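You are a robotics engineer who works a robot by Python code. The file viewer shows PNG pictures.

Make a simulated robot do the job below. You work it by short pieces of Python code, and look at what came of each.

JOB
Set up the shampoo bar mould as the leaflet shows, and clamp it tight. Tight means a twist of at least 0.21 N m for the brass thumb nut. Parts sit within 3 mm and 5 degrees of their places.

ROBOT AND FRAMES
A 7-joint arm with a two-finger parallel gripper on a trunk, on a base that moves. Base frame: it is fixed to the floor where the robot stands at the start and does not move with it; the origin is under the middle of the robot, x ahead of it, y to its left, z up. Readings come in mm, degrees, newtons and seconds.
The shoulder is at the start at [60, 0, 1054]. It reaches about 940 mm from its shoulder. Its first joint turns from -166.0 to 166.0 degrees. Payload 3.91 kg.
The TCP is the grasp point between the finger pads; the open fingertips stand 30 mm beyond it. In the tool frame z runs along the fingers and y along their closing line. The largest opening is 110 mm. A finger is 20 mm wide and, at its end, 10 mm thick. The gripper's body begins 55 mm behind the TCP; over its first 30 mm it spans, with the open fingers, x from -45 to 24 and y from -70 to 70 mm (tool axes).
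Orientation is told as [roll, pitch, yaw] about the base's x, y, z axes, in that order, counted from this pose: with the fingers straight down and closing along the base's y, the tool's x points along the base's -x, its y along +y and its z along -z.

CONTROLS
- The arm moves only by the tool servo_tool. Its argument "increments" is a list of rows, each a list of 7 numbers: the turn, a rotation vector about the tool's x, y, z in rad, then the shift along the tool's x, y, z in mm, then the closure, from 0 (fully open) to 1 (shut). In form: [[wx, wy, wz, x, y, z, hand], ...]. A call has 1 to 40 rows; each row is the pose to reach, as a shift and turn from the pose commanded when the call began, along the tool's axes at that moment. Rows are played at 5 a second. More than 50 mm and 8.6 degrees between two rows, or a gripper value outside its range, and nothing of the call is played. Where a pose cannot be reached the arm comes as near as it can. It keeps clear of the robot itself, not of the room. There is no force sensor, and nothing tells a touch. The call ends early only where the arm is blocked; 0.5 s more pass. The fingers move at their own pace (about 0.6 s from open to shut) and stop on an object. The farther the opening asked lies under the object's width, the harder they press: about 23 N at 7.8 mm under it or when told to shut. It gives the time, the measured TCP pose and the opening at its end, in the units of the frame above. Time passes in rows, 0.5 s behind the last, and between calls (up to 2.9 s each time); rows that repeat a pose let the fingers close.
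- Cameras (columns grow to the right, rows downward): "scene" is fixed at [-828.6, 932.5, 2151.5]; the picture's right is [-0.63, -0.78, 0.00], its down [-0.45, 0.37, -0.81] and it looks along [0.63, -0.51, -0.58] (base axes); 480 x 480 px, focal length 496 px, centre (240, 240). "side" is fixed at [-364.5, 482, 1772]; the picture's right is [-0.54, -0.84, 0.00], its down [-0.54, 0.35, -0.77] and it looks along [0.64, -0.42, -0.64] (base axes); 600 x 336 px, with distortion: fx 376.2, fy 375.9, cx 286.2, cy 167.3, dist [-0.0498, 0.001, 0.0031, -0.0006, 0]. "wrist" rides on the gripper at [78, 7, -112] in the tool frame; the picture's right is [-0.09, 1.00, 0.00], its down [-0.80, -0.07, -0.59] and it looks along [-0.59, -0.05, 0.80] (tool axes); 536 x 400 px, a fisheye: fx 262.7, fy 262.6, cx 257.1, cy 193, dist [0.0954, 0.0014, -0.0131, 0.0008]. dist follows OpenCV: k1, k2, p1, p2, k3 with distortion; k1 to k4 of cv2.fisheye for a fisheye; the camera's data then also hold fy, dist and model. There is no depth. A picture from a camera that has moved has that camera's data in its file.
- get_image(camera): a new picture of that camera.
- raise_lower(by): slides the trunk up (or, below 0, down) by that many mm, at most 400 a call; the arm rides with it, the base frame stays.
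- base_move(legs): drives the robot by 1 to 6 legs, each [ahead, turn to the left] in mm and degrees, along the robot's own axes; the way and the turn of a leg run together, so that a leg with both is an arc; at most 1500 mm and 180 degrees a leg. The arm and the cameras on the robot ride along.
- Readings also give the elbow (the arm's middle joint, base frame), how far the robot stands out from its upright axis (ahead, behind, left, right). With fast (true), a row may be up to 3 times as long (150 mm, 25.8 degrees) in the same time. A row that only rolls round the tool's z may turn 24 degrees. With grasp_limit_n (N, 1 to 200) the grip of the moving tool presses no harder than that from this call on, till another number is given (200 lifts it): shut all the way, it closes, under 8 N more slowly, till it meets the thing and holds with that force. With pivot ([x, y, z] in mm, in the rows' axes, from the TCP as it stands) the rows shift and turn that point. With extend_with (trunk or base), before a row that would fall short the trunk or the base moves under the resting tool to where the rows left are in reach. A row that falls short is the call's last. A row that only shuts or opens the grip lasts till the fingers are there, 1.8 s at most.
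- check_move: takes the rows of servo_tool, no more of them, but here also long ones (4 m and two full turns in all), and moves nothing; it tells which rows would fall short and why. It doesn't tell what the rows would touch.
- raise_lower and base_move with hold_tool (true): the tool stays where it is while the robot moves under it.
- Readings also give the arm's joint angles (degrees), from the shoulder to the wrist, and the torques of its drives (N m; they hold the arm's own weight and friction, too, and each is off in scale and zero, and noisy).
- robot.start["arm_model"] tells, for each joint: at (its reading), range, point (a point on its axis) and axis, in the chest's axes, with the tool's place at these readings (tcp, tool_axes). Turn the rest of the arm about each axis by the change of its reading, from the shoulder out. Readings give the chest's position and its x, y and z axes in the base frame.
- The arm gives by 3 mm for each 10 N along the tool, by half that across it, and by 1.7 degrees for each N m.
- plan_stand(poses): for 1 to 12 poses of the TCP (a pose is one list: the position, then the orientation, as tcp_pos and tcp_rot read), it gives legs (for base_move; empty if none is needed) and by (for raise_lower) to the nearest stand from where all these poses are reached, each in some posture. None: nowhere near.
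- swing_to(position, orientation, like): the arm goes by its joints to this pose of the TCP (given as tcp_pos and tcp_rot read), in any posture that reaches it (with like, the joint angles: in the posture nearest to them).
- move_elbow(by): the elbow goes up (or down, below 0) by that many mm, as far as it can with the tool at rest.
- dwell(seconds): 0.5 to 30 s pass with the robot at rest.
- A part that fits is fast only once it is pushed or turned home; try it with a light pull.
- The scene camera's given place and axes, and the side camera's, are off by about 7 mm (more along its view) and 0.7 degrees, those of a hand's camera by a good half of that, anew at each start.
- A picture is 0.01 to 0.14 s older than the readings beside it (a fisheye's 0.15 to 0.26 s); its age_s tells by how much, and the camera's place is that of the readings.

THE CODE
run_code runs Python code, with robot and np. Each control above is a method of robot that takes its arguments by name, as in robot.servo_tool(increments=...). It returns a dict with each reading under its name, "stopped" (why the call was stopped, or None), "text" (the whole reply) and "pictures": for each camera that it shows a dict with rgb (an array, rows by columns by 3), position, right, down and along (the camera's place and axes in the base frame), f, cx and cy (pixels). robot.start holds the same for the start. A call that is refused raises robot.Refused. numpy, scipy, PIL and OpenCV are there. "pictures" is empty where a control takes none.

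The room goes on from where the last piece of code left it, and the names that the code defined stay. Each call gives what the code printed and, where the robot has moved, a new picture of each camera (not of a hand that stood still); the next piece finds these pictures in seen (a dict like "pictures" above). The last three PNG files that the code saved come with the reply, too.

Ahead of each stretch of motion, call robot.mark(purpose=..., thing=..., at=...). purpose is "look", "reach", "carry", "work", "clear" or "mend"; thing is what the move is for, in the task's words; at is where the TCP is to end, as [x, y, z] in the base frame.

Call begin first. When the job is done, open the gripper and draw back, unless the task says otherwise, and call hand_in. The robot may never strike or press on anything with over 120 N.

Request:
begin()

```text
The code runs in /workdir/runs/start0.
t: 0.0
tcp_pos: [442.9, -176.3, 1041.6]
tcp_rot: [0.0, 0.1, 0.1]
grip_width: 109.8
joint angles: [18.9, 11.7, -6.6, 113.7, 1.6, 54.7, -26.3]
joint torques: [-0.98, -12.95, -0.76, -6.14, -0.02, 0.15, -0.18]
elbow: [169.4, -41.1, 1419.0]
trunk travel left (down, up): [-499.0, 111.0]
robot x, y, heading: [-0.1, 2.5, 0.0]
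stands out: [499.0, 250.0, 258.0, 258.0]
chest position: [0.1, 0.5, 1053.9]
chest axes: [[1.0, 0.0, 0.0], [0.0, 1.0, 0.0], [0.0, 0.0, 1.0]]
at 0 s; pictures: scene, wrist, side
```

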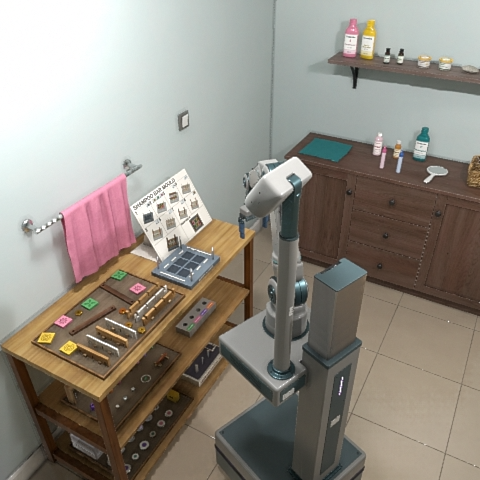

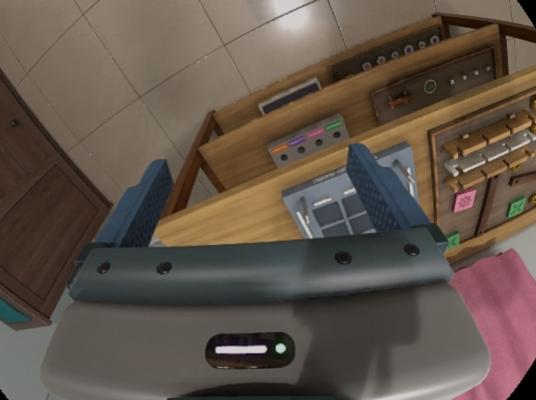

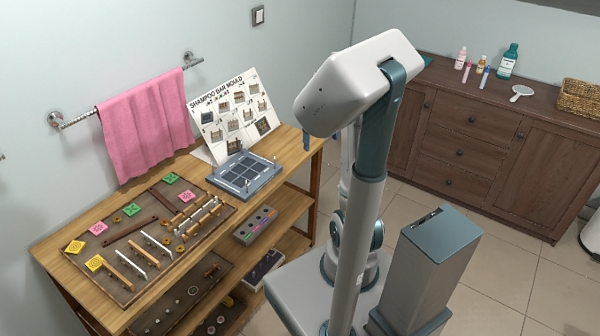

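```python
import cv2, json
from PIL import Image
print(robot.start.keys())
for k,v in robot.start.items():
    if k not in('pictures',): print(k, v)
for k,p in robot.start['pictures'].items():
    print(k,{a:(b if a!='rgb' else b.shape) for a,b in p.items()})
def crop(p,x0,y0,x1,y1,s,name):
    im=Image.fromarray(p['rgb'] if isinstance(p,dict) else p).crop((x0,y0,x1,y1)).resize((int((x1-x0)*s),int((y1-y0)*s)),Image.BICUBIC); im.save(name)
P=robot.start['pictures']
crop(P['side'],170,55,300,205,7,'a.png')
crop(P['side'],40,160,250,320,5,'b.png')
crop(P['scene'],20,160,240,400,4.5,'c.png')
```

```text
dict_keys(['stopped', 'text', 't', 'tcp_pos', 'tcp_rot', 'grip_width', 'joint angles', 'joint torques', 'elbow', 'trunk travel left (down, up)', 'robot x, y, heading', 'stands out', 'chest position', 'chest axes', 'pictures', 'arm_model'])
stopped None
text t: 0.0
tcp_pos: [442.9, -176.3, 1041.6]
tcp_rot: [0.0, 0.1, 0.1]
grip_width: 109.8
joint angles: [18.9, 11.7, -6.6, 113.7, 1.6, 54.7, -26.3]
joint torques: [-0.98, -12.95, -0.76, -6.14, -0.02, 0.15, -0.18]
elbow: [169.4, -41.1, 1419.0]
trunk travel left (down, up): [-499.0, 111.0]
robot x, y, heading: [-0.1, 2.5, 0.0]
stands out: [499.0, 250.0, 258.0, 258.0]
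chest position: [0.1, 0.5, 1053.9]
chest axes: [[1.0, 0.0, 0.0], [0.0, 1.0, 0.0], [0.0, 0.0, 1.0]]
t 0.0
tcp_pos [442.9, -176.3, 1041.6]
tcp_rot [0.0, 0.1, 0.1]
grip_width 109.8
joint angles [18.9, 11.7, -6.6, 113.7, 1.6, 54.7, -26.3]
joint torques [-0.98, -12.95, -0.76, -6.14, -0.02, 0.15, -0.18]
elbow [169.4, -41.1, 1419.0]
trunk travel left (down, up) [-499.0, 111.0]
robot x, y, heading [-0.1, 2.5, 0.0]
stands out [499.0, 250.0, 258.0, 258.0]
chest position [0.1, 0.5, 1053.9]
chest axes [[1.0, 0.0, 0.0], [0.0, 1.0, 0.0], [0.0, 0.0, 1.0]]
arm_model {'at': [18.87, 11.73, -6.63, 113.69, 1.64, 54.67, -26.31], 'range': [[-164.0, 164.0], [-84.0, 118.0], [-147.0, 147.0], [2.0, 147.0], [-164.0, 164.0], [-115.0, 115.0], [-172.0, 172.0]], 'point': [[60.0, 0.0, -159.9], [60.0, 0.0, 0.1], [81.9, -7.5, 111.7], [166.4, -41.0, 364.5], [268.4, -90.2, 330.6], [442.4, -176.3, 192.9], [442.4, -176.3, 122.9]], 'axis': [[0.0, 0.0, -1.0], [0.3234, 0.9463, 0.0], [0.1923, -0.0658, 0.9791], [0.4282, 0.9034, -0.0234], [0.7313, -0.3616, -0.5783], [0.4432, 0.8964, 0.0], [0.0, 0.0, -1.0]], 'slides': [False, False, False, False, False, False, False], 'tcp': [442.5, -176.3, -12.1], 'tool_axes': [[-1.0, 0.0, 0.0], [0.0, 1.0, 0.0], [0.0, 0.0, -1.0]]}
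scene {'position': array([-828.6,  932.5, 2151.5]), 'right': array([-0.629 , -0.7774,  0.    ]), 'down': array([-0.4515,  0.3653, -0.814 ]), 'along': array([ 0.6328, -0.512 , -0.5808]), 'f': 496.0, 'cx': 240.0, 'cy': 240.0, 'age_s': 0.02, 'rgb': (480, 480, 3)}
wrist {'position': array([ 365.1, -168.8, 1153.7]), 'right': array([ 8.710e-02,  9.962e-01, -3.000e-04]), 'down': array([ 0.801 , -0.0699,  0.5945]), 'along': array([ 0.5922, -0.052 , -0.8041]), 'f': 262.7, 'cx': 257.1, 'cy': 193.0, 'fy': 262.6, 'dist': array([ 0.0954,  0.0014, -0.0131,  0.0008]), 'model': 'fisheye', 'age_s': 0.197, 'rgb': (400, 536, 3)}
side {'position': array([-364.5,  482. , 1772. ]), 'right': array([-0.5432, -0.8396,  0.    ]), 'down': array([-0.5391,  0.3488, -0.7666]), 'along': array([ 0.6436, -0.4164, -0.6422]), 'f': 376.2, 'cx': 286.2, 'cy': 167.3, 'fy': 375.9, 'dist': array([-0.0498,  0.001 ,  0.0031, -0.0006,  0.    ]), 'model': 'radial', 'age_s': 0.017, 'rgb': (336, 600, 3)}
at 0 s; pictures: a.png, b.png, c.png
```

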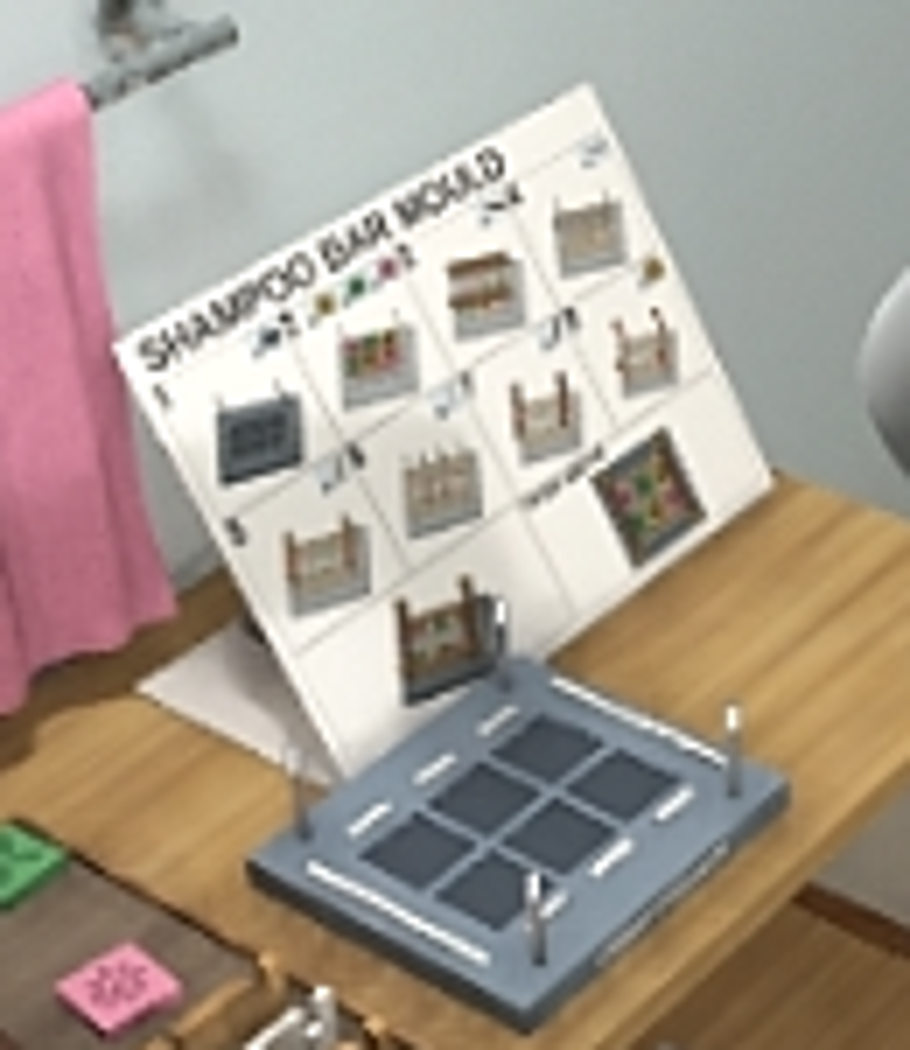

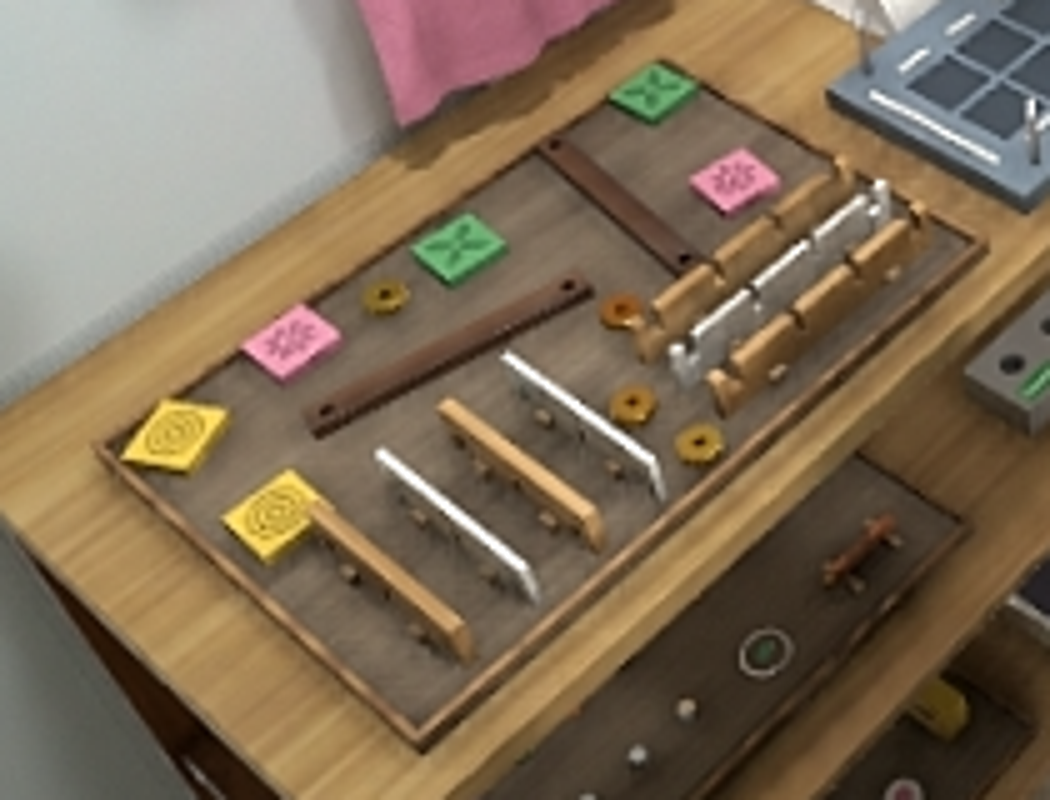

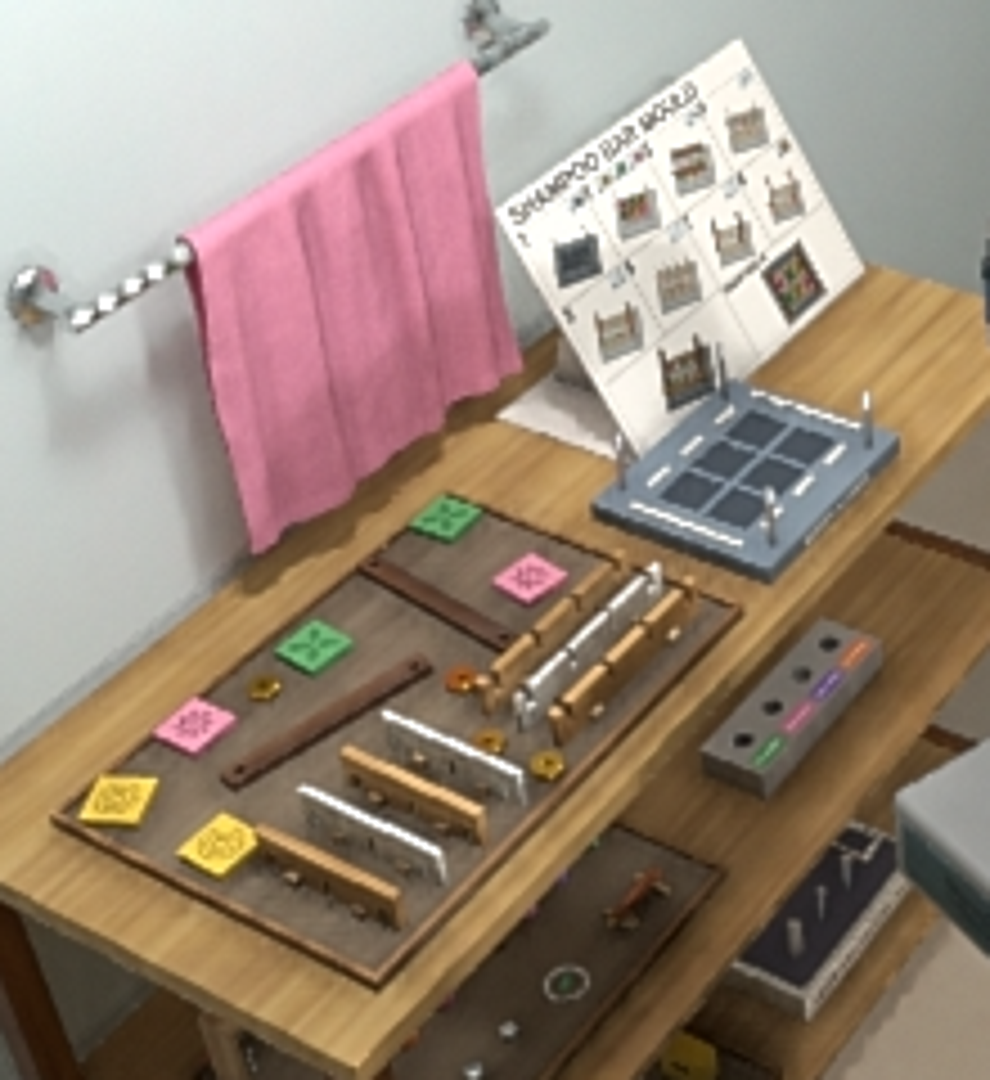

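```python
from scipy.spatial.transform import Rotation as Rot
from scipy.optimize import least_squares
np.set_printoptions(precision=2,suppress=True,linewidth=160)
def camR(p): return np.array([p['right'],p['down'],p['along']],float).T
def K(p): return np.array([[p['f'],0,p['cx']],[0,p.get('fy',p['f']),p['cy']],[0,0,1.]])
def projc(p,Xc):
    Xc=np.atleast_2d(Xc).astype(float)
    m=p.get('model')
    fy=p.get('fy',p['f'])
    if m=='fisheye':
        r=np.hypot(Xc[:,0],Xc[:,1]); th=np.arctan2(r,Xc[:,2]); k=p['dist']
        td=th*(1+k[0]*th**2+k[1]*th**4+k[2]*th**6+k[3]*th**8)
        s=td/np.maximum(r,1e-9)
        return np.c_[p['f']*s*Xc[:,0]+p['cx'],fy*s*Xc[:,1]+p['cy']]
    x=Xc[:,0]/Xc[:,2];y=Xc[:,1]/Xc[:,2]
    if m=='radial':
        k1,k2,p1,p2,k3=p['dist'];r2=x*x+y*y;c=1+k1*r2+k2*r2**2+k3*r2**3
        x,y=x*c+2*p1*x*y+p2*(r2+2*x*x),y*c+p1*(r2+2*y*y)+2*p2*x*y
    return np.c_[p['f']*x+p['cx'],fy*y+p['cy']]
def proj(p,X):
    X=np.atleast_2d(X); return projc(p,(X-p['position'])@camR(p))
def rayc(p,uv):
    uv=np.atleast_2d(uv).astype(float); m=p.get('model'); fy=p.get('fy',p['f'])
    x=(uv[:,0]-p['cx'])/p['f'];y=(uv[:,1]-p['cy'])/fy
    if m=='fisheye':
        td=np.hypot(x,y);k=p['dist'];th=td.copy()
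        for i in range(20):
            f=th*(1+k[0]*th**2+k[1]*th**4+k[2]*th**6+k[3]*th**8)-td
            th-=f/(1+3*k[0]*th**2+5*k[1]*th**4+7*k[2]*th**6+9*k[3]*th**8)
        s=np.sin(th)/np.maximum(td,1e-9); d=np.c_[x*s,y*s,np.cos(th)]
    else:
        if m=='radial':
            n=cv2.undistortPoints(uv.reshape(-1,1,2),K(p),np.array(p['dist'])).reshape(-1,2);x,y=n[:,0],n[:,1]
        d=np.c_[x,y,np.ones(len(x))]
    return d/np.linalg.norm(d,axis=1)[:,None]
def ray(p,uv): return rayc(p,uv)@camR(p).T
def onz(p,uv,z):
    d=ray(p,uv);t=(z-p['position'][2])/d[:,2];return p['position']+d*t[:,None]
def tri(obs):
    A=np.zeros((3,3));b=np.zeros(3)
    for p,uv in obs:
        d=ray(p,uv)[0];M=np.eye(3)-np.outer(d,d);A+=M;b+=M@p['position']
    X=np.linalg.solve(A,b)
    return X,[ (proj(p,X)[0]-np.array(uv)).round(1) for p,uv in obs]
def cuv(x0,y0,s,u,v): return np.array([x0+(u+.5)/s-.5,y0+(v+.5)/s-.5])
S0=P['scene'];D0=P['side'];W0=P['wrist']
crop(W0,260,100,536,270,4,'a.png')
pts={'base near-left corner':((530,1005),(773,558)),'base near-right':((790,775),(900,430)),'base far-left':((247,858),(592,502)),
'leaf top-left':((113,343),(495,205)),'leaf top-right':((588,84),(738,40)),'leaf bottom-right':((775,484),(864,272))}
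for k,(a,c) in pts.items():
    print(k,tri([(D0,cuv(170,55,7,*a)),(S0,cuv(20,160,4.5,*c))]))
```

```text
base near-left corner (array([634.85,  31.31, 697.56]), [array([0.2, 0.7]), array([-0.3, -0.6])])
base near-right (array([ 787.16, -242.06,  639.28]), [array([0. , 0.9]), array([-0.1, -0.8])])
base far-left (array([853.3 , 113.84, 681.  ]), [array([0.5, 2. ]), array([-0.6, -1.8])])
leaf top-left (array([1009.1 ,   95.93,  965.53]), [array([-0.5,  2.4]), array([ 0.4, -2.1])])
leaf top-right (array([1066.77, -253.64, 1018.25]), [array([-2.3,  2.4]), array([ 2. , -2.3])])
leaf bottom-right (array([1043.52, -386.7 ,  670.15]), [array([-0.8,  2.3]), array([ 0.7, -2.2])])
at 0 s; pictures: a.png
```

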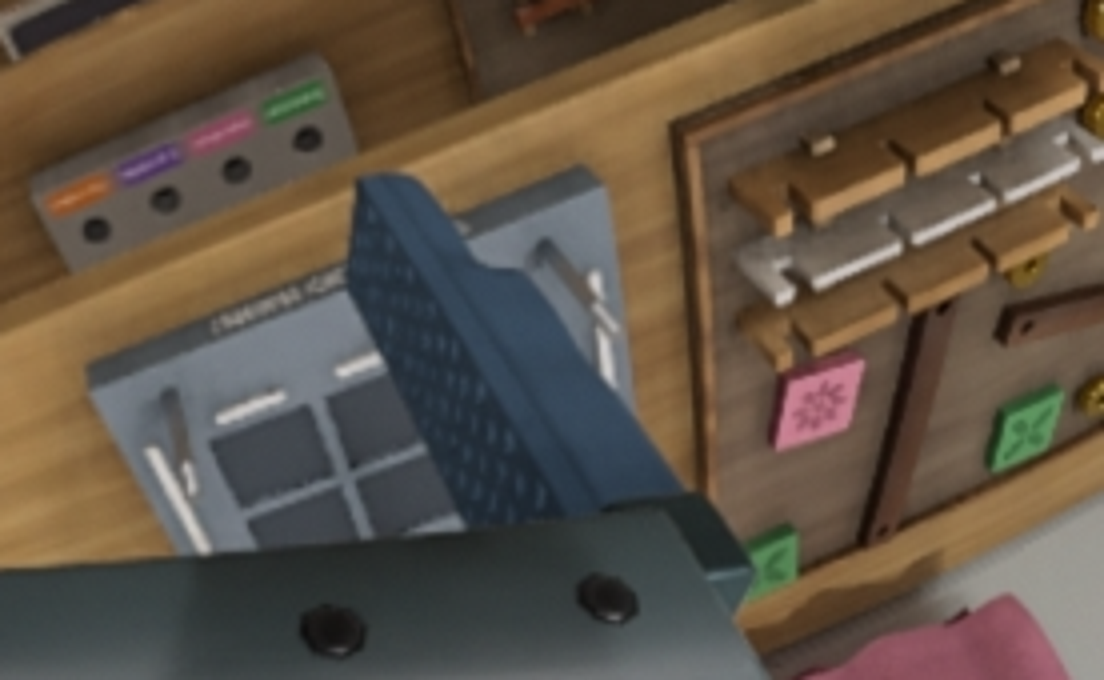

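```python
w=lambda u,v:(W0,cuv(260,100,4,u,v))
da=lambda u,v:(D0,cuv(170,55,7,u,v))
db=lambda u,v:(D0,cuv(40,160,5,u,v))
sc=lambda u,v:(S0,cuv(20,160,4.5,u,v))
T={'base NL':[w(603,186),da(530,1005),sc(773,558)],
'base NR':[w(90,390),da(790,775),sc(900,430)],
'rod NL foot':[w(544,243),da(540,962),sc(773,541)],
'rod NR foot':[w(168,394),da(735,795),sc(868,445)],
'pink1':[w(820,403),db(735,180),sc(530,578)],
'green2':[w(1027,428),db(459,247),sc(314,645)],
'tray NR':[w(677,127),db(985,240),sc(741,606)],
'bar hole':[w(884,531),db(555,147),sc(376,563)],
'bar2 hole':[w(1027,327),db(568,286),sc(417,664)],
}
for k,o in T.items(): print(k,tri(o))
```

```text
base NL (array([561.09,  72.59, 776.99]), [array([-1.6, -2.5]), array([-1.7,  1.5]), array([ 0.5, -2.1])])
base NR (array([ 656.37, -150.95,  768.1 ]), [array([-1.5, -2.6]), array([-1.8,  1.6]), array([ 0.6, -2.3])])
rod NL foot (array([590.35,  52.4 , 771.73]), [array([-1.8, -2.7]), array([-1.9,  2.1]), array([ 0.5, -2.7])])
rod NR foot (array([ 662.71, -114.89,  764.35]), [array([-1.7, -3.4]), array([-2.1,  1.7]), array([ 0.6, -2.6])])
pink1 (array([701.02, 254.5 , 766.25]), [array([-1.6, -3.2]), array([-2.4,  2.6]), array([ 0.8, -3.8])])
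green2 (array([743.  , 453.69, 766.45]), [array([-1.4, -2.2]), array([-2.6,  3.1]), array([ 1.1, -4. ])])
tray NR (array([546.46, 118.58, 756.89]), [array([-1.3, -0.8]), array([-1.7,  3.1]), array([ 0.8, -2.9])])
bar hole (array([810.8 , 359.05, 768.97]), [array([-1.3, -3.4]), array([-2.3,  2.2]), array([ 0.8, -3.9])])
bar2 hole (array([658.18, 395.69, 769.71]), [array([-1.6, -2.8]), array([-2. ,  2.9]), array([ 0.5, -3.9])])
at 0 s; pictures: none, as the robot has not moved
```

```python
def frame(yaw,o=(0,0,0)):
    c,s=np.cos(np.radians(yaw)),np.sin(np.radians(yaw));return np.array([[c,-s,0],[s,c,0],[0,0,1.]]),np.array(o,float)
def plane_view(p,O,ex,ey,w,h,res,interp=cv2.INTER_CUBIC):
    # O top-left, ex along columns, ey along rows ; res mm/px
    u,v=np.meshgrid(np.arange(int(w/res))*res,np.arange(int(h/res))*res)
    X=O+u.reshape(-1,1)*ex+v.reshape(-1,1)*ey
    uv=proj(p,X).astype(np.float32)
    return cv2.remap(p['rgb'],uv[:,0].reshape(u.shape),uv[:,1].reshape(u.shape),interp)
def topview(p,yaw,a0,a1,b0,b1,z,res,grid=50,o=(0,0,0)):
    # a: depth axis (up in the picture), b: left axis
    R,o=frame(yaw,o); O=o+R@np.array([a1,b1,0])+[0,0,z]
    im=plane_view(p,O,-R[:,1],-R[:,0],b1-b0,a1-a0,res).copy()
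    if grid:
        ov=im.copy()
        for a in np.arange(np.ceil(a0/grid)*grid,a1,grid):
            y=int(round((a1-a)/res));cv2.line(ov,(0,y),(im.shape[1],y),(0,255,255),1);cv2.putText(im,'%g'%a,(2,y-2),0,.4,(255,255,0),1);cv2.putText(ov,'%g'%a,(2,y-2),0,.4,(255,255,0),1)
        for b in np.arange(np.ceil(b0/grid)*grid,b1,grid):
            x=int(round((b1-b)/res));cv2.line(ov,(x,0),(x,im.shape[0]),(0,255,255),1);cv2.putText(im,'%g'%b,(x+2,12),0,.4,(255,255,0),1);cv2.putText(ov,'%g'%b,(x+2,12),0,.4,(255,255,0),1)
        im=cv2.addWeighted(im,.75,ov,.25,0)
    return im
def sv(im,n): Image.fromarray(im).save(n)
sv(topview(D0,22,450,1100,-600,600,765,1),'a.png')
sv(topview(S0,22,450,1100,-600,600,765,1),'b.png')
sv(topview(W0,22,450,1100,-600,600,765,1),'c.png')
```

```text
at 0 s; pictures: a.png, b.png, c.png
```

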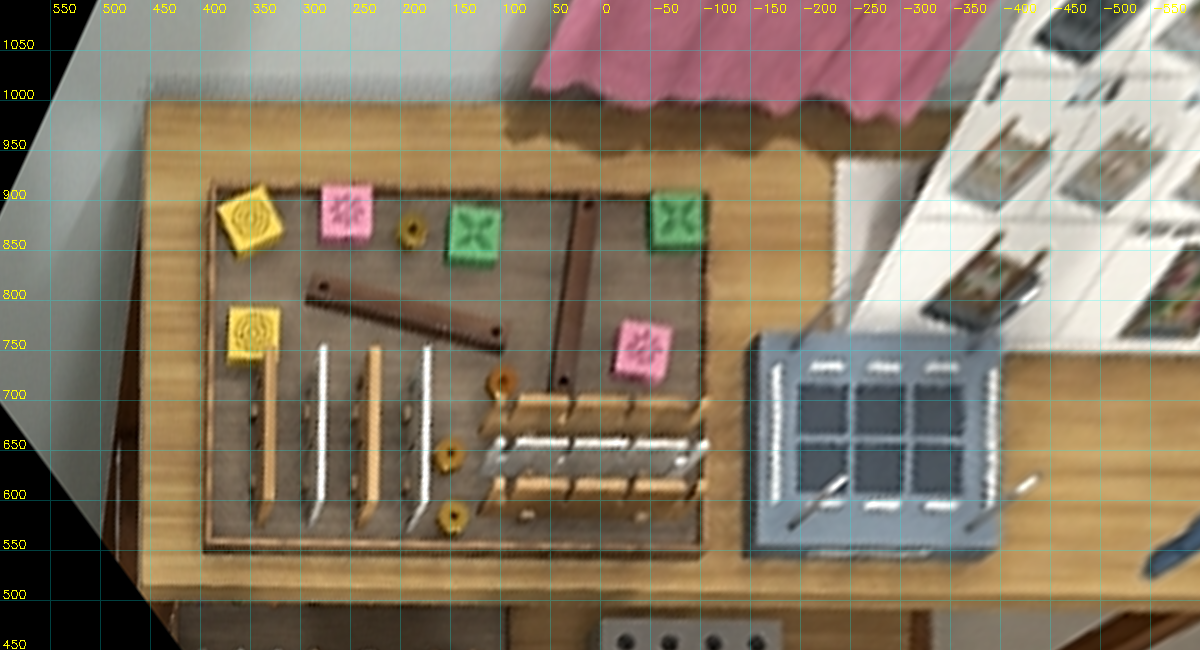

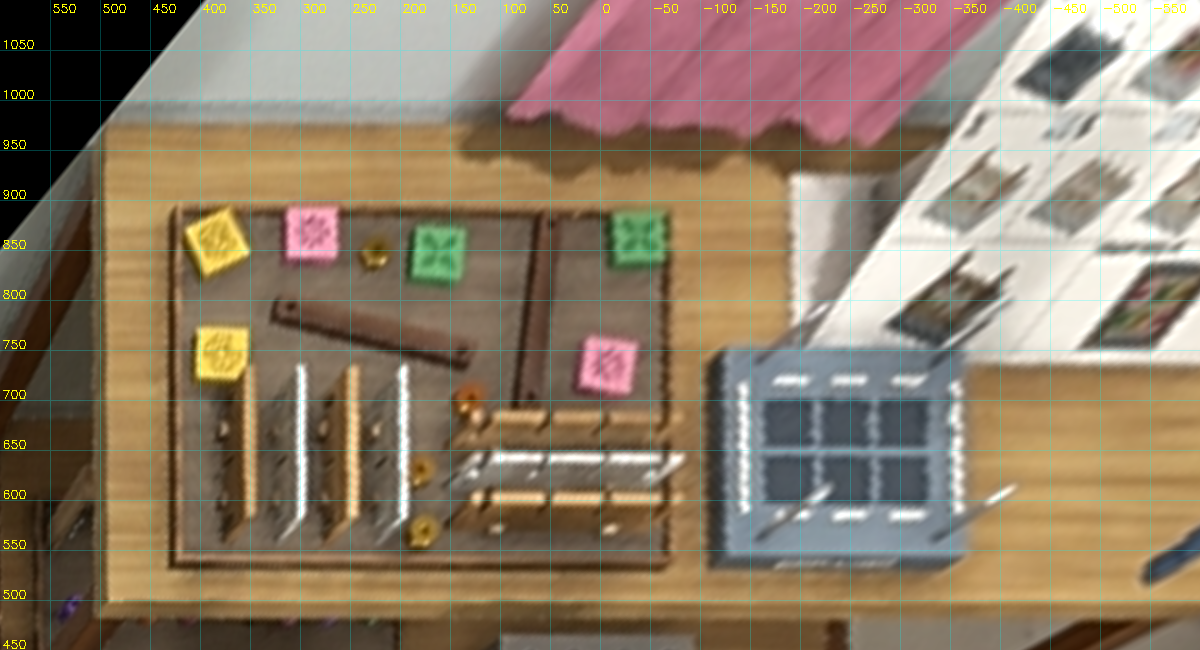

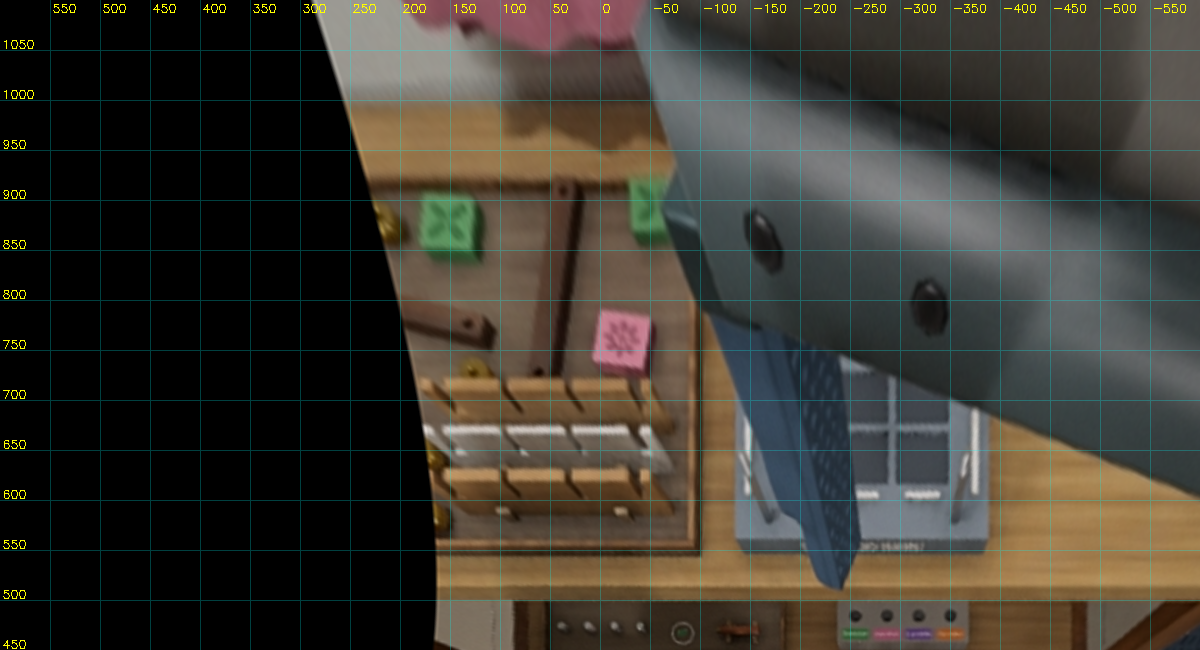

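```python
def rect(p,corners,W=1200,H=1000):
    Hm=cv2.getPerspectiveTransform(np.float32(corners),np.float32([[0,0],[W,0],[W,H],[0,H]]))
    return cv2.warpPerspective(p['rgb'],Hm,(W,H),flags=cv2.INTER_LANCZOS4)
cs=[cuv(170,55,7,*a) for a in[(113,343),(588,84),(775,484),(345,790)]]
ims=[robot.get_image(camera='side') for i in range(6)]
print(ims[0].keys())
av=dict(D0);av['rgb']=np.mean([i['pictures']['side']['rgb'] for i in ims],0).round().astype(np.uint8)
sv(rect(av,cs),'a.png')
RT,_=frame(22)
# leaflet pose from side camera, assuming rectangle standing on z=752
def f(x):
    a,b,yaw,tilt,wd,ht=x;R,_=frame(yaw);BL=RT@np.array([a,b,752]);ex=-R[:,1];up=R[:,0]*np.sin(np.radians(tilt))+np.array([0,0,np.cos(np.radians(tilt))])
    X=np.array([BL+up*ht,BL+up*ht+ex*wd,BL+ex*wd,BL]);f.X=X
    return (proj(D0,X)-np.array(cs)).ravel()
r=least_squares(f,[780,-230,22,30,350,300]);print(r.x,r.fun,f.X@RT)
def B(a,b,z): return RT@np.array([a,b,z],float)
poses=[list(B(880,365,780))+[0,0,22],list(B(880,-60,780))+[0,0,22],list(B(575,170,780))+[0,0,22],list(B(745,-350,800))+[0,0,22],list(B(575,-350,800))+[0,0,22],list(B(880,365,880))+[0,0,22]]
print(robot.plan_stand(poses=poses))
crop(S0,200,230,400,480,4,'b.png')
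```

```text
dict_keys(['stopped', 'text', 'taken', 'pictures'])
[ 773.8  -249.67   20.18   29.99  419.13  298.41] [-0.42 -0.13  0.43  0.21 -0.42 -0.08  0.42  0.02] [[ 922.88 -254.41 1010.46]
 [ 909.56 -673.33 1010.46]
 [ 760.47 -668.59  752.  ]
 [ 773.8  -249.67  752.  ]]
{'stopped': None, 'text': 'legs: [[0.0, 56.3], [270.4, 0.0], [0.0, -41.3]]\nby: 0.0', 'legs': [[0.0, 56.3], [270.4, 0.0], [0.0, -41.3]], 'by': 0.0, 'pictures': {}}
at 0 s; pictures: scene, wrist, side, a.png, b.png
```

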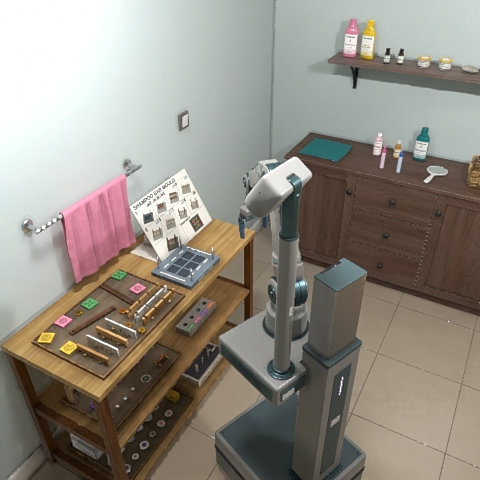

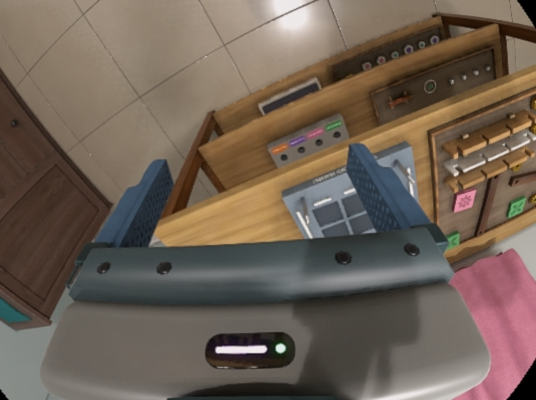

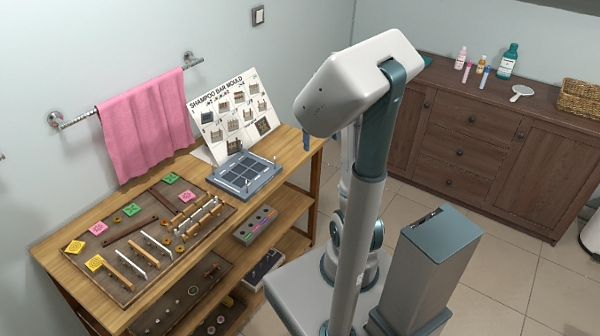

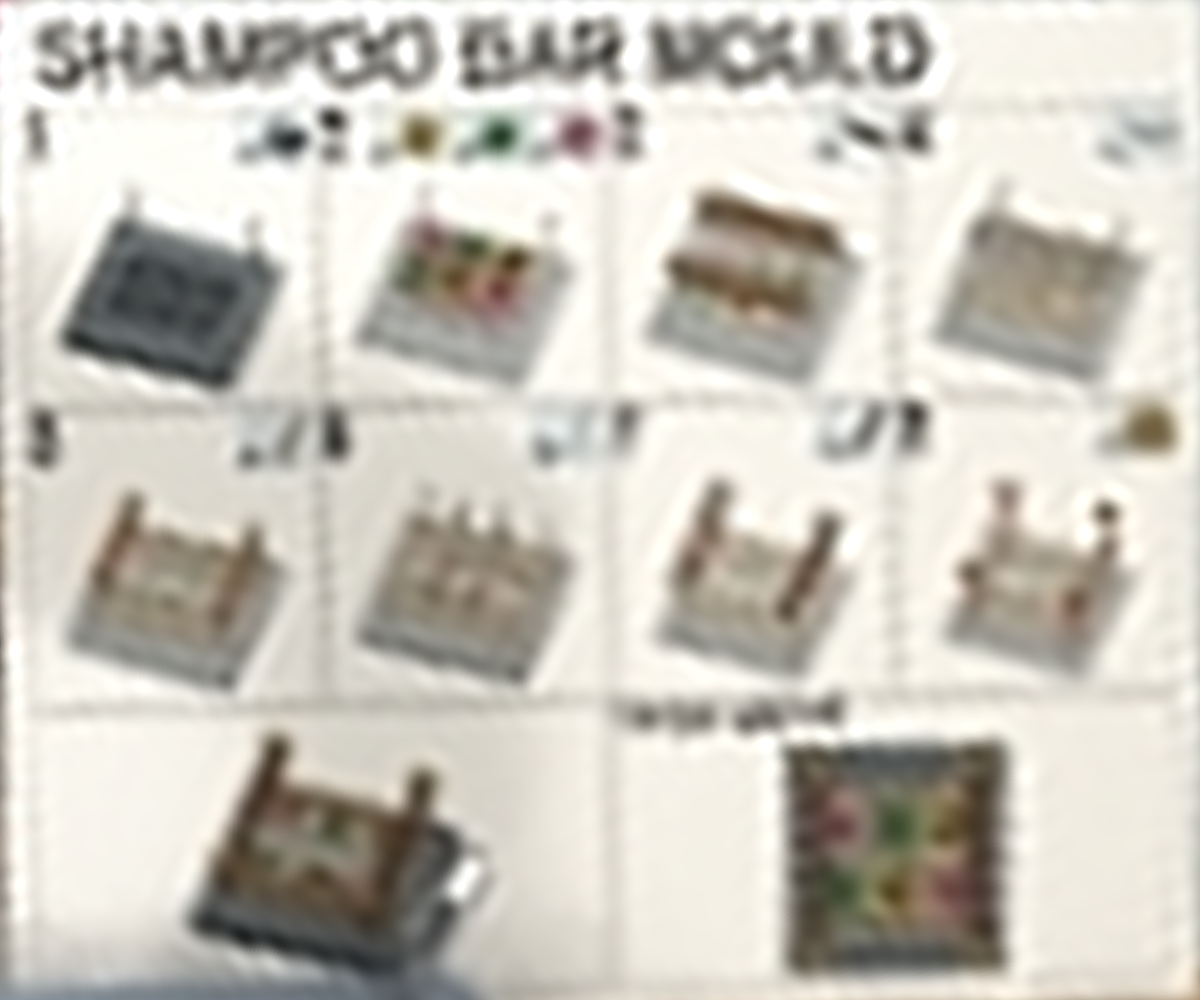

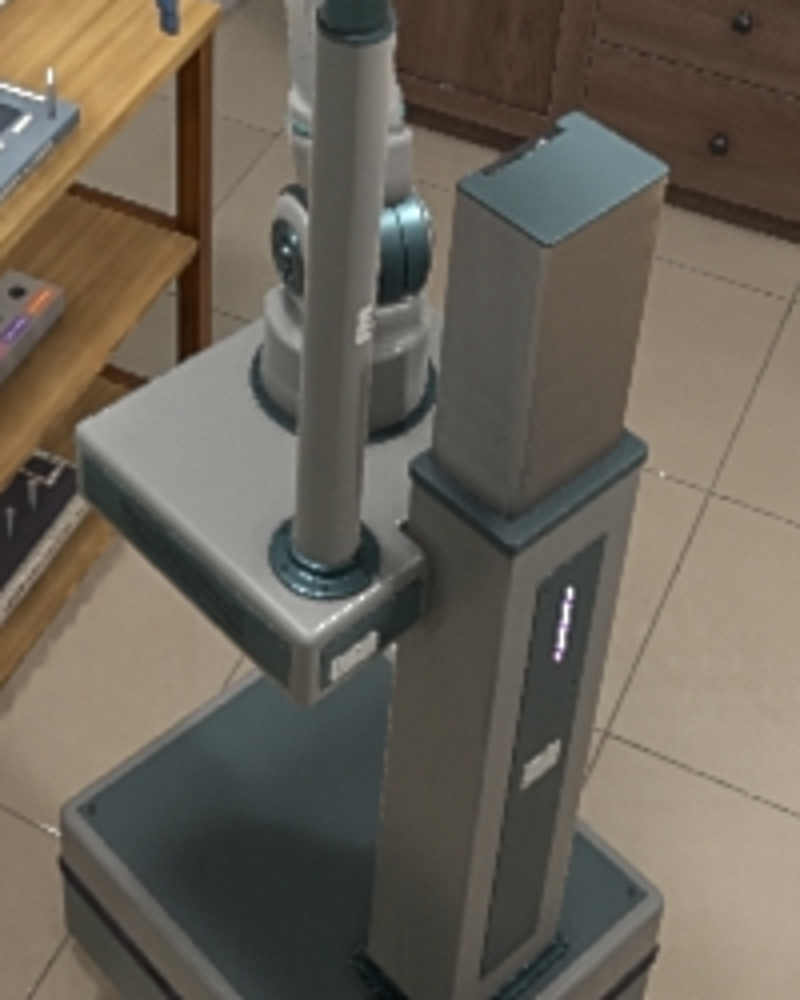

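```python
AM=robot.start['arm_model']
R0=np.diag([-1.,1,-1])
def rpy2R(r): return Rot.from_euler('xyz',r,degrees=True).as_matrix()@R0
def R2rpy(R): return Rot.from_matrix(R@R0).as_euler('xyz',degrees=True)
def FK(q):
    R=np.eye(3);t=np.zeros(3);pts=[]
    for i in range(7):
        a=np.array(AM['axis'][i]);a/=np.linalg.norm(a);p=np.array(AM['point'][i])
        pts.append(R@p+t)
        Ri=Rot.from_rotvec(a*np.radians(q[i]-AM['at'][i])).as_matrix()
        t=R@(p-Ri@p)+t;R=R@Ri
    return R@np.array(AM['tcp'])+t,R@np.array(AM['tool_axes']).T,np.array(pts)
for q4 in[2,10,20,30,40,60,90,120,147]:
    q=list(AM['at']);q[3]=q4;_,_,pt=FK(q);print(q4,np.linalg.norm(pt[5]-pt[1]).round())
print(FK([0]*7))
st=robot.start
Rt=rpy2R(st['tcp_rot']);CT=Rt.T@(W0['position']-np.array(st['tcp_pos']));CR=Rt.T@camR(W0);print(CT,CR.round(4).tolist())
# robot's platform / base corners
for n,uv,z in[('plat FL',(82,428),894),('plat RL',(305,640),894),('base FL',(66,815),250),('base RR',(660,905),250)]:
    for zz in (z-40,z,z+40): print(n,onz(S0,cuv(200,230,4,*uv),zz))
print('head',tri([(S0,(243,199)),(D0,(294,103))]),tri([(S0,(293,157)),(D0,(397,30))]))
```

```text
2 731.0
10 734.0
20 732.0
30 725.0
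40 712.0
60 670.0
90 570.0
120 431.0
147 281.0
(array([ 59.83,  -0.09, 935.06]), array([[ 1., -0., -0.],
       [ 0.,  1., -0.],
       [ 0.,  0.,  1.]]), array([[  60.  ,    0.  , -159.9 ],
       [  60.  ,    0.  ,    0.1 ],
       [  59.98,   -0.01,  114.08],
       [  97.73,   -0.03,  380.05],
       [  59.88,   -0.01,  492.04],
       [  59.94,   -0.08,  730.06],
       [  59.94,   -0.09,  800.06]]))
[  77.98    7.64 -111.96] [[-0.0888, -0.7998, -0.5935], [0.996, -0.0713, -0.053], [0.0001, -0.5959, 0.8031]]
plat FL [[171.76 213.56 854.  ]]
plat FL [[140.92 235.72 894.  ]]
plat FL [[110.08 257.89 934.  ]]
plat RL [[-120.3   213.32  854.  ]]
plat RL [[-142.13  235.49  894.  ]]
plat RL [[-163.97  257.67  934.  ]]
base FL [[224.24 214.48 210.  ]]
base FL [[202.55 229.28 250.  ]]
base FL [[180.86 244.07 290.  ]]
base RR [[-250.87 -206.01  210.  ]]
base RR [[-262.77 -182.56  250.  ]]
base RR [[-274.68 -159.1   290.  ]]
head (array([  91.59,  174.3 , 1446.51]), [array([ 0.8, -1.6]), array([-1.5,  2.7])]) (array([ -94.93,  174.52, 1636.23]), [array([2. , 1.7]), array([-4.2, -4. ])])
at 0 s; pictures: none, as the robot has not moved
```

```python
LOG=[]
def keep(r,tag):
    for k,p in r.get('pictures',{}).items():
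        p['tag']=tag;p['cam']=k
        if 'tcp_pos' in r: p['tcp']=np.array(r['tcp_pos'],float);p['R']=rpy2R(r['tcp_rot']);p['grip']=r['grip_width']
    LOG.append((tag,r));return r
keep(robot.start,'start')
def show(r):
    p=np.array(r['tcp_pos']);print('t',r['t'],'abz',p@RT,'rot',r['tcp_rot'],'grip',r['grip_width'],'stop',r['stopped'],'\n q',r['joint angles'],'tq',r['joint torques'])
robot.mark(purpose='reach',thing='table with the mould and its parts',at=B(633,-106,1042).tolist())
r=keep(robot.base_move(legs=[[0,62.4],[207,-40.4]]),'base');print(r['text'])
```

```text
t: 5.1
tcp_pos: [624.7, 133.0, 1041.1]
tcp_rot: [0.0, 0.1, 21.4]
grip_width: 109.8
joint angles: [18.9, 11.8, -6.6, 113.7, 1.7, 54.6, -26.4]
joint torques: [-1.23, -13.46, -1.4, -6.31, -0.04, 0.03, -0.23]
elbow: [318.8, 157.7, 1419.9]
trunk travel left (down, up): [-499.0, 111.0]
robot x, y, heading: [148.6, 135.6, 21.4]
stands out: [499.0, 258.0, 258.0, 258.0]
chest position: [148.3, 134.4, 1054.1]
chest axes: [[0.9296, 0.3687, 0.0002], [-0.3687, 0.9296, -0.0001], [-0.0002, 0.0, 1.0]]
at 5 s; pictures: scene, wrist, side
```

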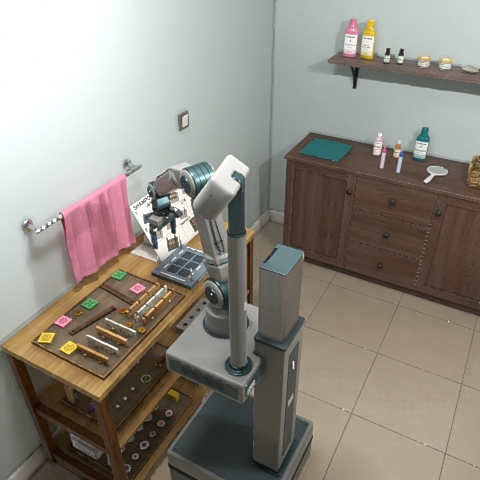

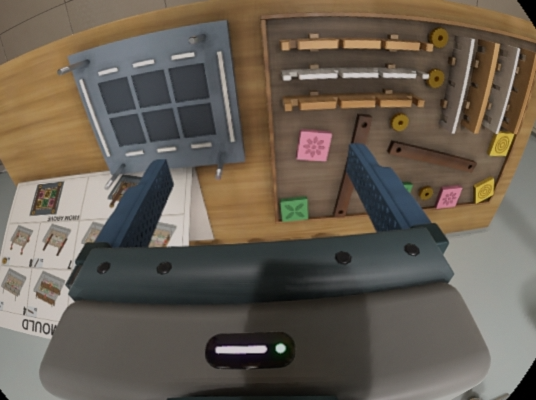

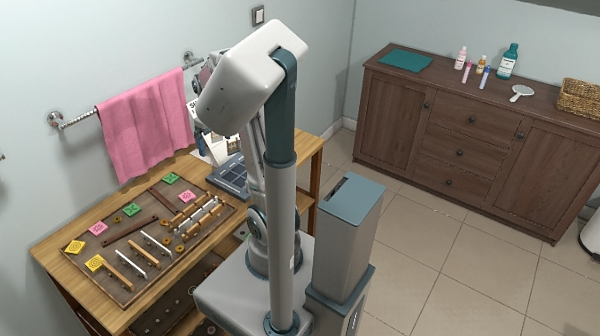

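```python
LAST=r
PICS={}
def snap(tag,n=5,cam='wrist'):
    ims=[robot.get_image(camera=cam)['pictures'][cam] for i in range(n)]
    p=dict(ims[-1]);p['rgbf']=np.mean([i['rgb'] for i in ims],0).astype(np.float32);p['rgb']=p['rgbf'].round().astype(np.uint8)
    p['sd']=np.std([i['rgb'].astype(float) for i in ims],0).mean()
    p['tcp']=np.array(LAST['tcp_pos'],float);p['R']=rpy2R(LAST['tcp_rot']);p['grip']=LAST['grip_width'];p['tag']=tag
    p['pos0']=p['position'].copy();p['camR0']=camR(p).copy()
    PICS[tag]=p;return p
W1=snap('w1');print(W1['sd'],W1['position'],r['pictures']['wrist']['position'],camR(W1).round(4).tolist())
crop(W1,40,0,280,200,5,'a.png');crop(W1,250,0,536,240,4.5,'b.png');
sv(topview(W1,22,500,950,-450,450,765,.7),'c.png')
```

```text
Traceback (most recent call last):
  File "code8", line 11, in <module>
    W1=snap('w1');print(W1['sd'],W1['position'],r['pictures']['wrist']['position'],camR(W1).round(4).tolist())
                                                ~~~~~~~~~~~~~^^^^^^^^^
KeyError: 'wrist'
at 5 s; pictures: none, as the robot has not moved
```

```python
print(W1['sd'],W1['position'],camR(W1).round(4).tolist(), W1['tcp']+W1['R']@CT, (W1['R']@CR).round(4).tolist())
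crop(W1,40,0,280,200,5,'a.png');crop(W1,250,0,536,240,4.5,'b.png');
sv(topview(W1,22,500,950,-450,450,765,.7),'c.png')
```

```text
5.084458115239711 [ 551.4  111.7 1153.2] [[-0.2848, 0.7706, 0.5701], [0.9586, 0.2285, 0.17], [0.0007, 0.5949, -0.8038]] [ 549.49  111.73 1153.2 ] [[-0.2807, 0.7717, 0.5706], [0.9598, 0.2258, 0.1667], [-0.0003, 0.5945, -0.8041]]
at 5 s; pictures: a.png, b.png, c.png
```

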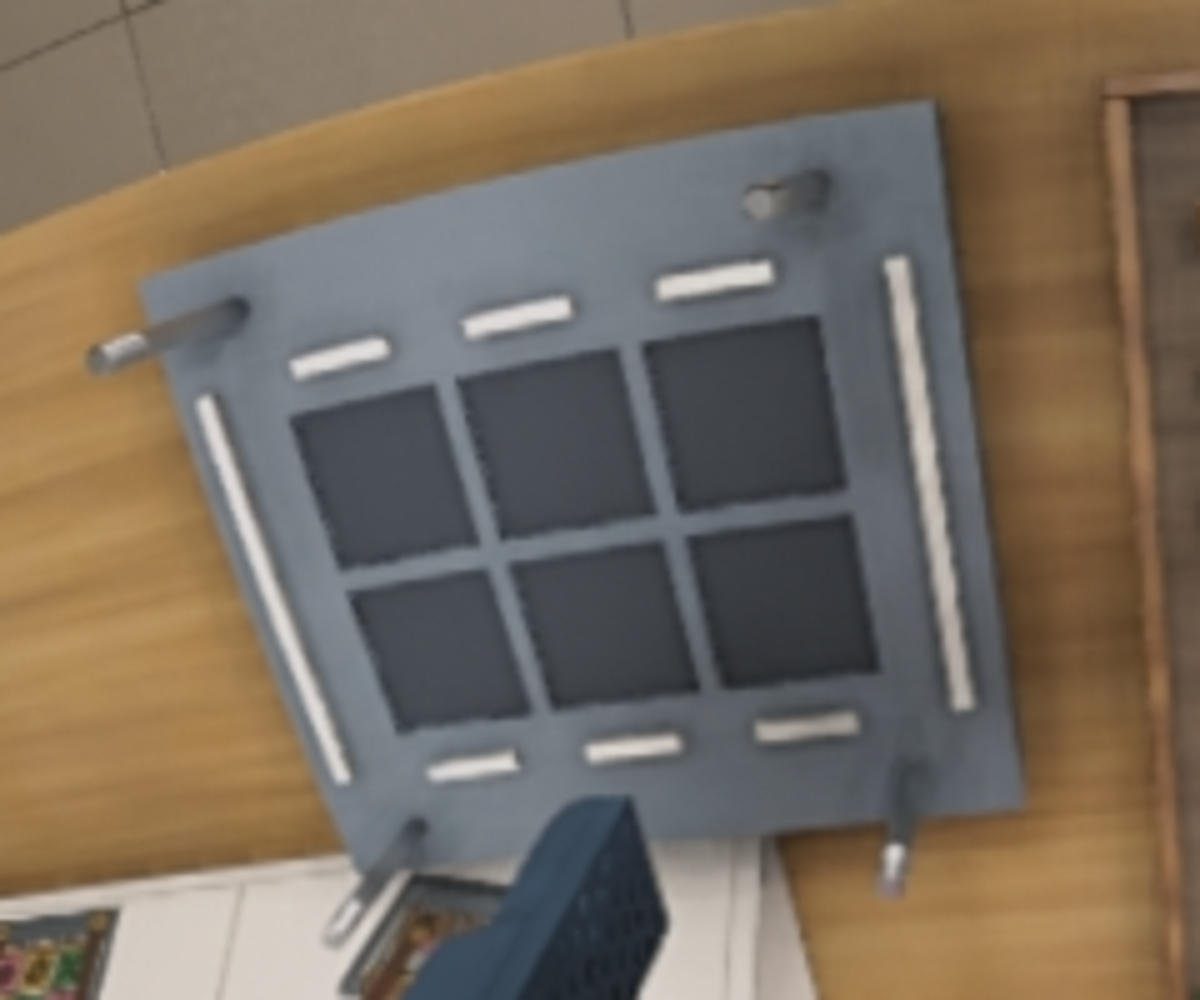

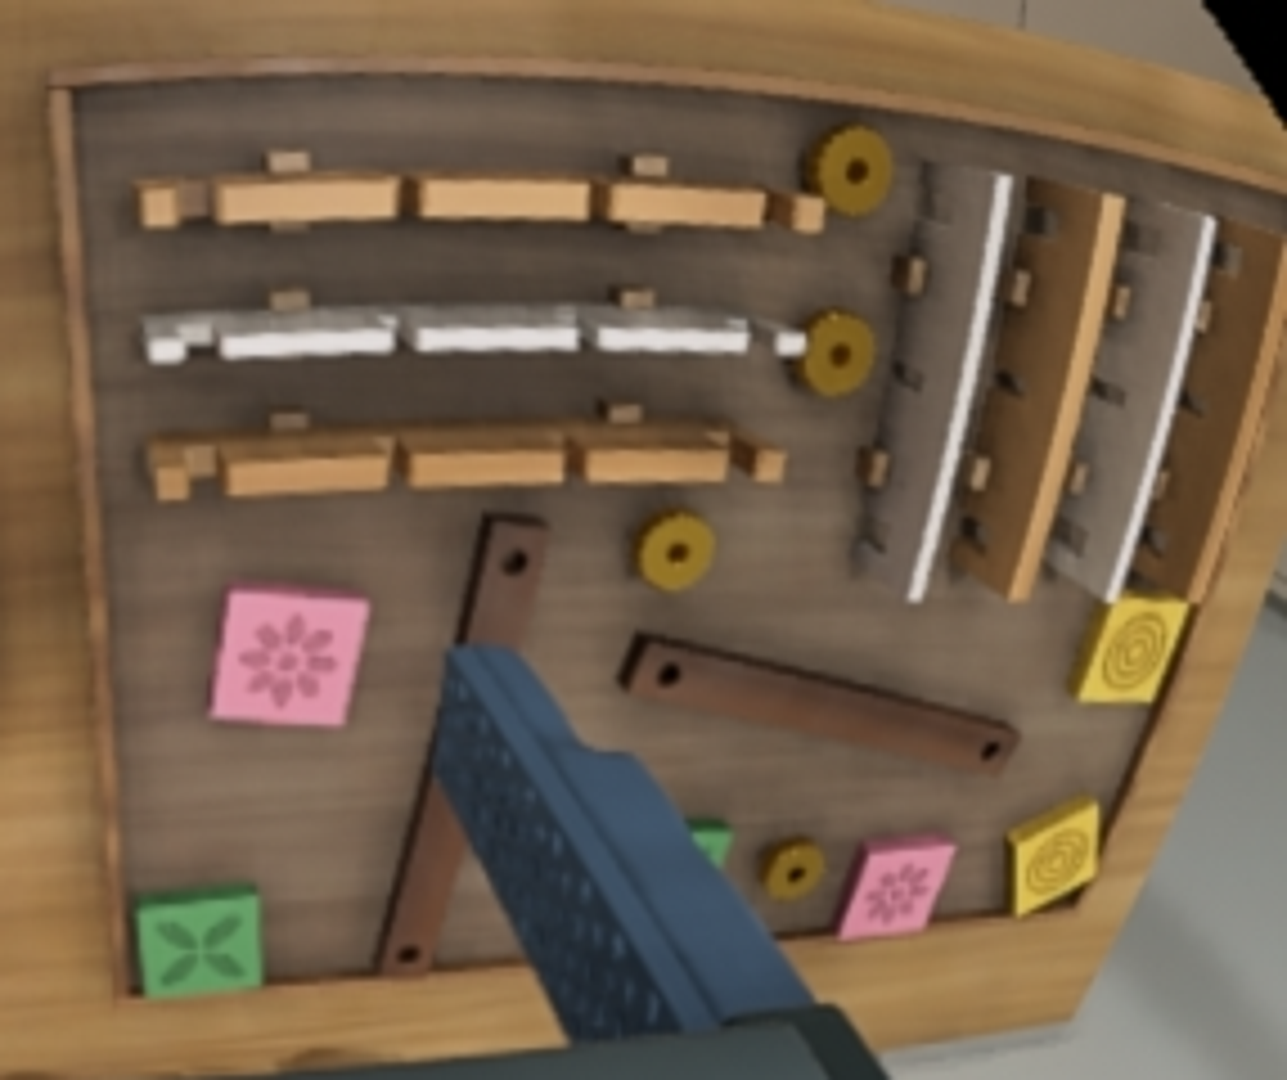

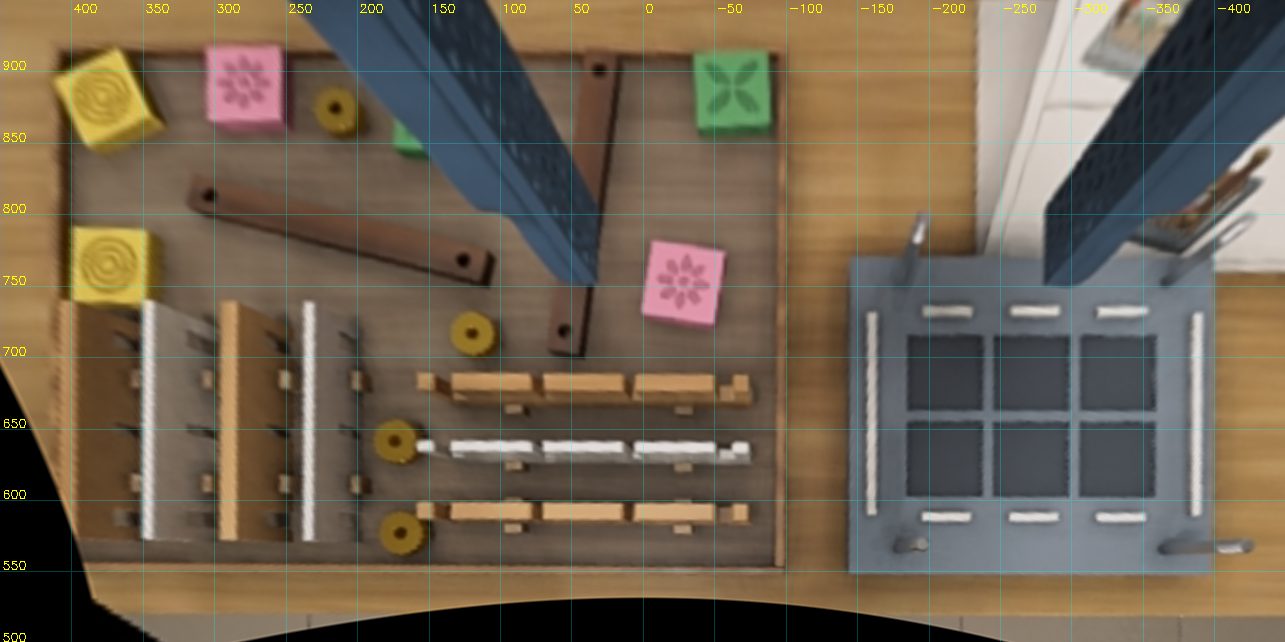

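```python
print(robot.get_image(camera='wrist')['text']); print(seen['wrist']['position'],seen['wrist']['along'])
W1=snap('w1',16)
def leafview(p,a=772,b=-238,yaw=21,res=.35,z=752):
    R,_=frame(yaw);BL=RT@np.array([a,b,z]);ex=-R[:,1];up=R[:,0]*.5+np.array([0,0,.866])
    return plane_view(p,BL+up*310-ex*10,ex,-up,450,330,res,cv2.INTER_LANCZOS4)
sv(leafview(W1),'a.png')
```

```text
taken
[ 551.4  111.7 1153.2] [ 0.57  0.17 -0.8 ]
at 5 s; pictures: a.png
```

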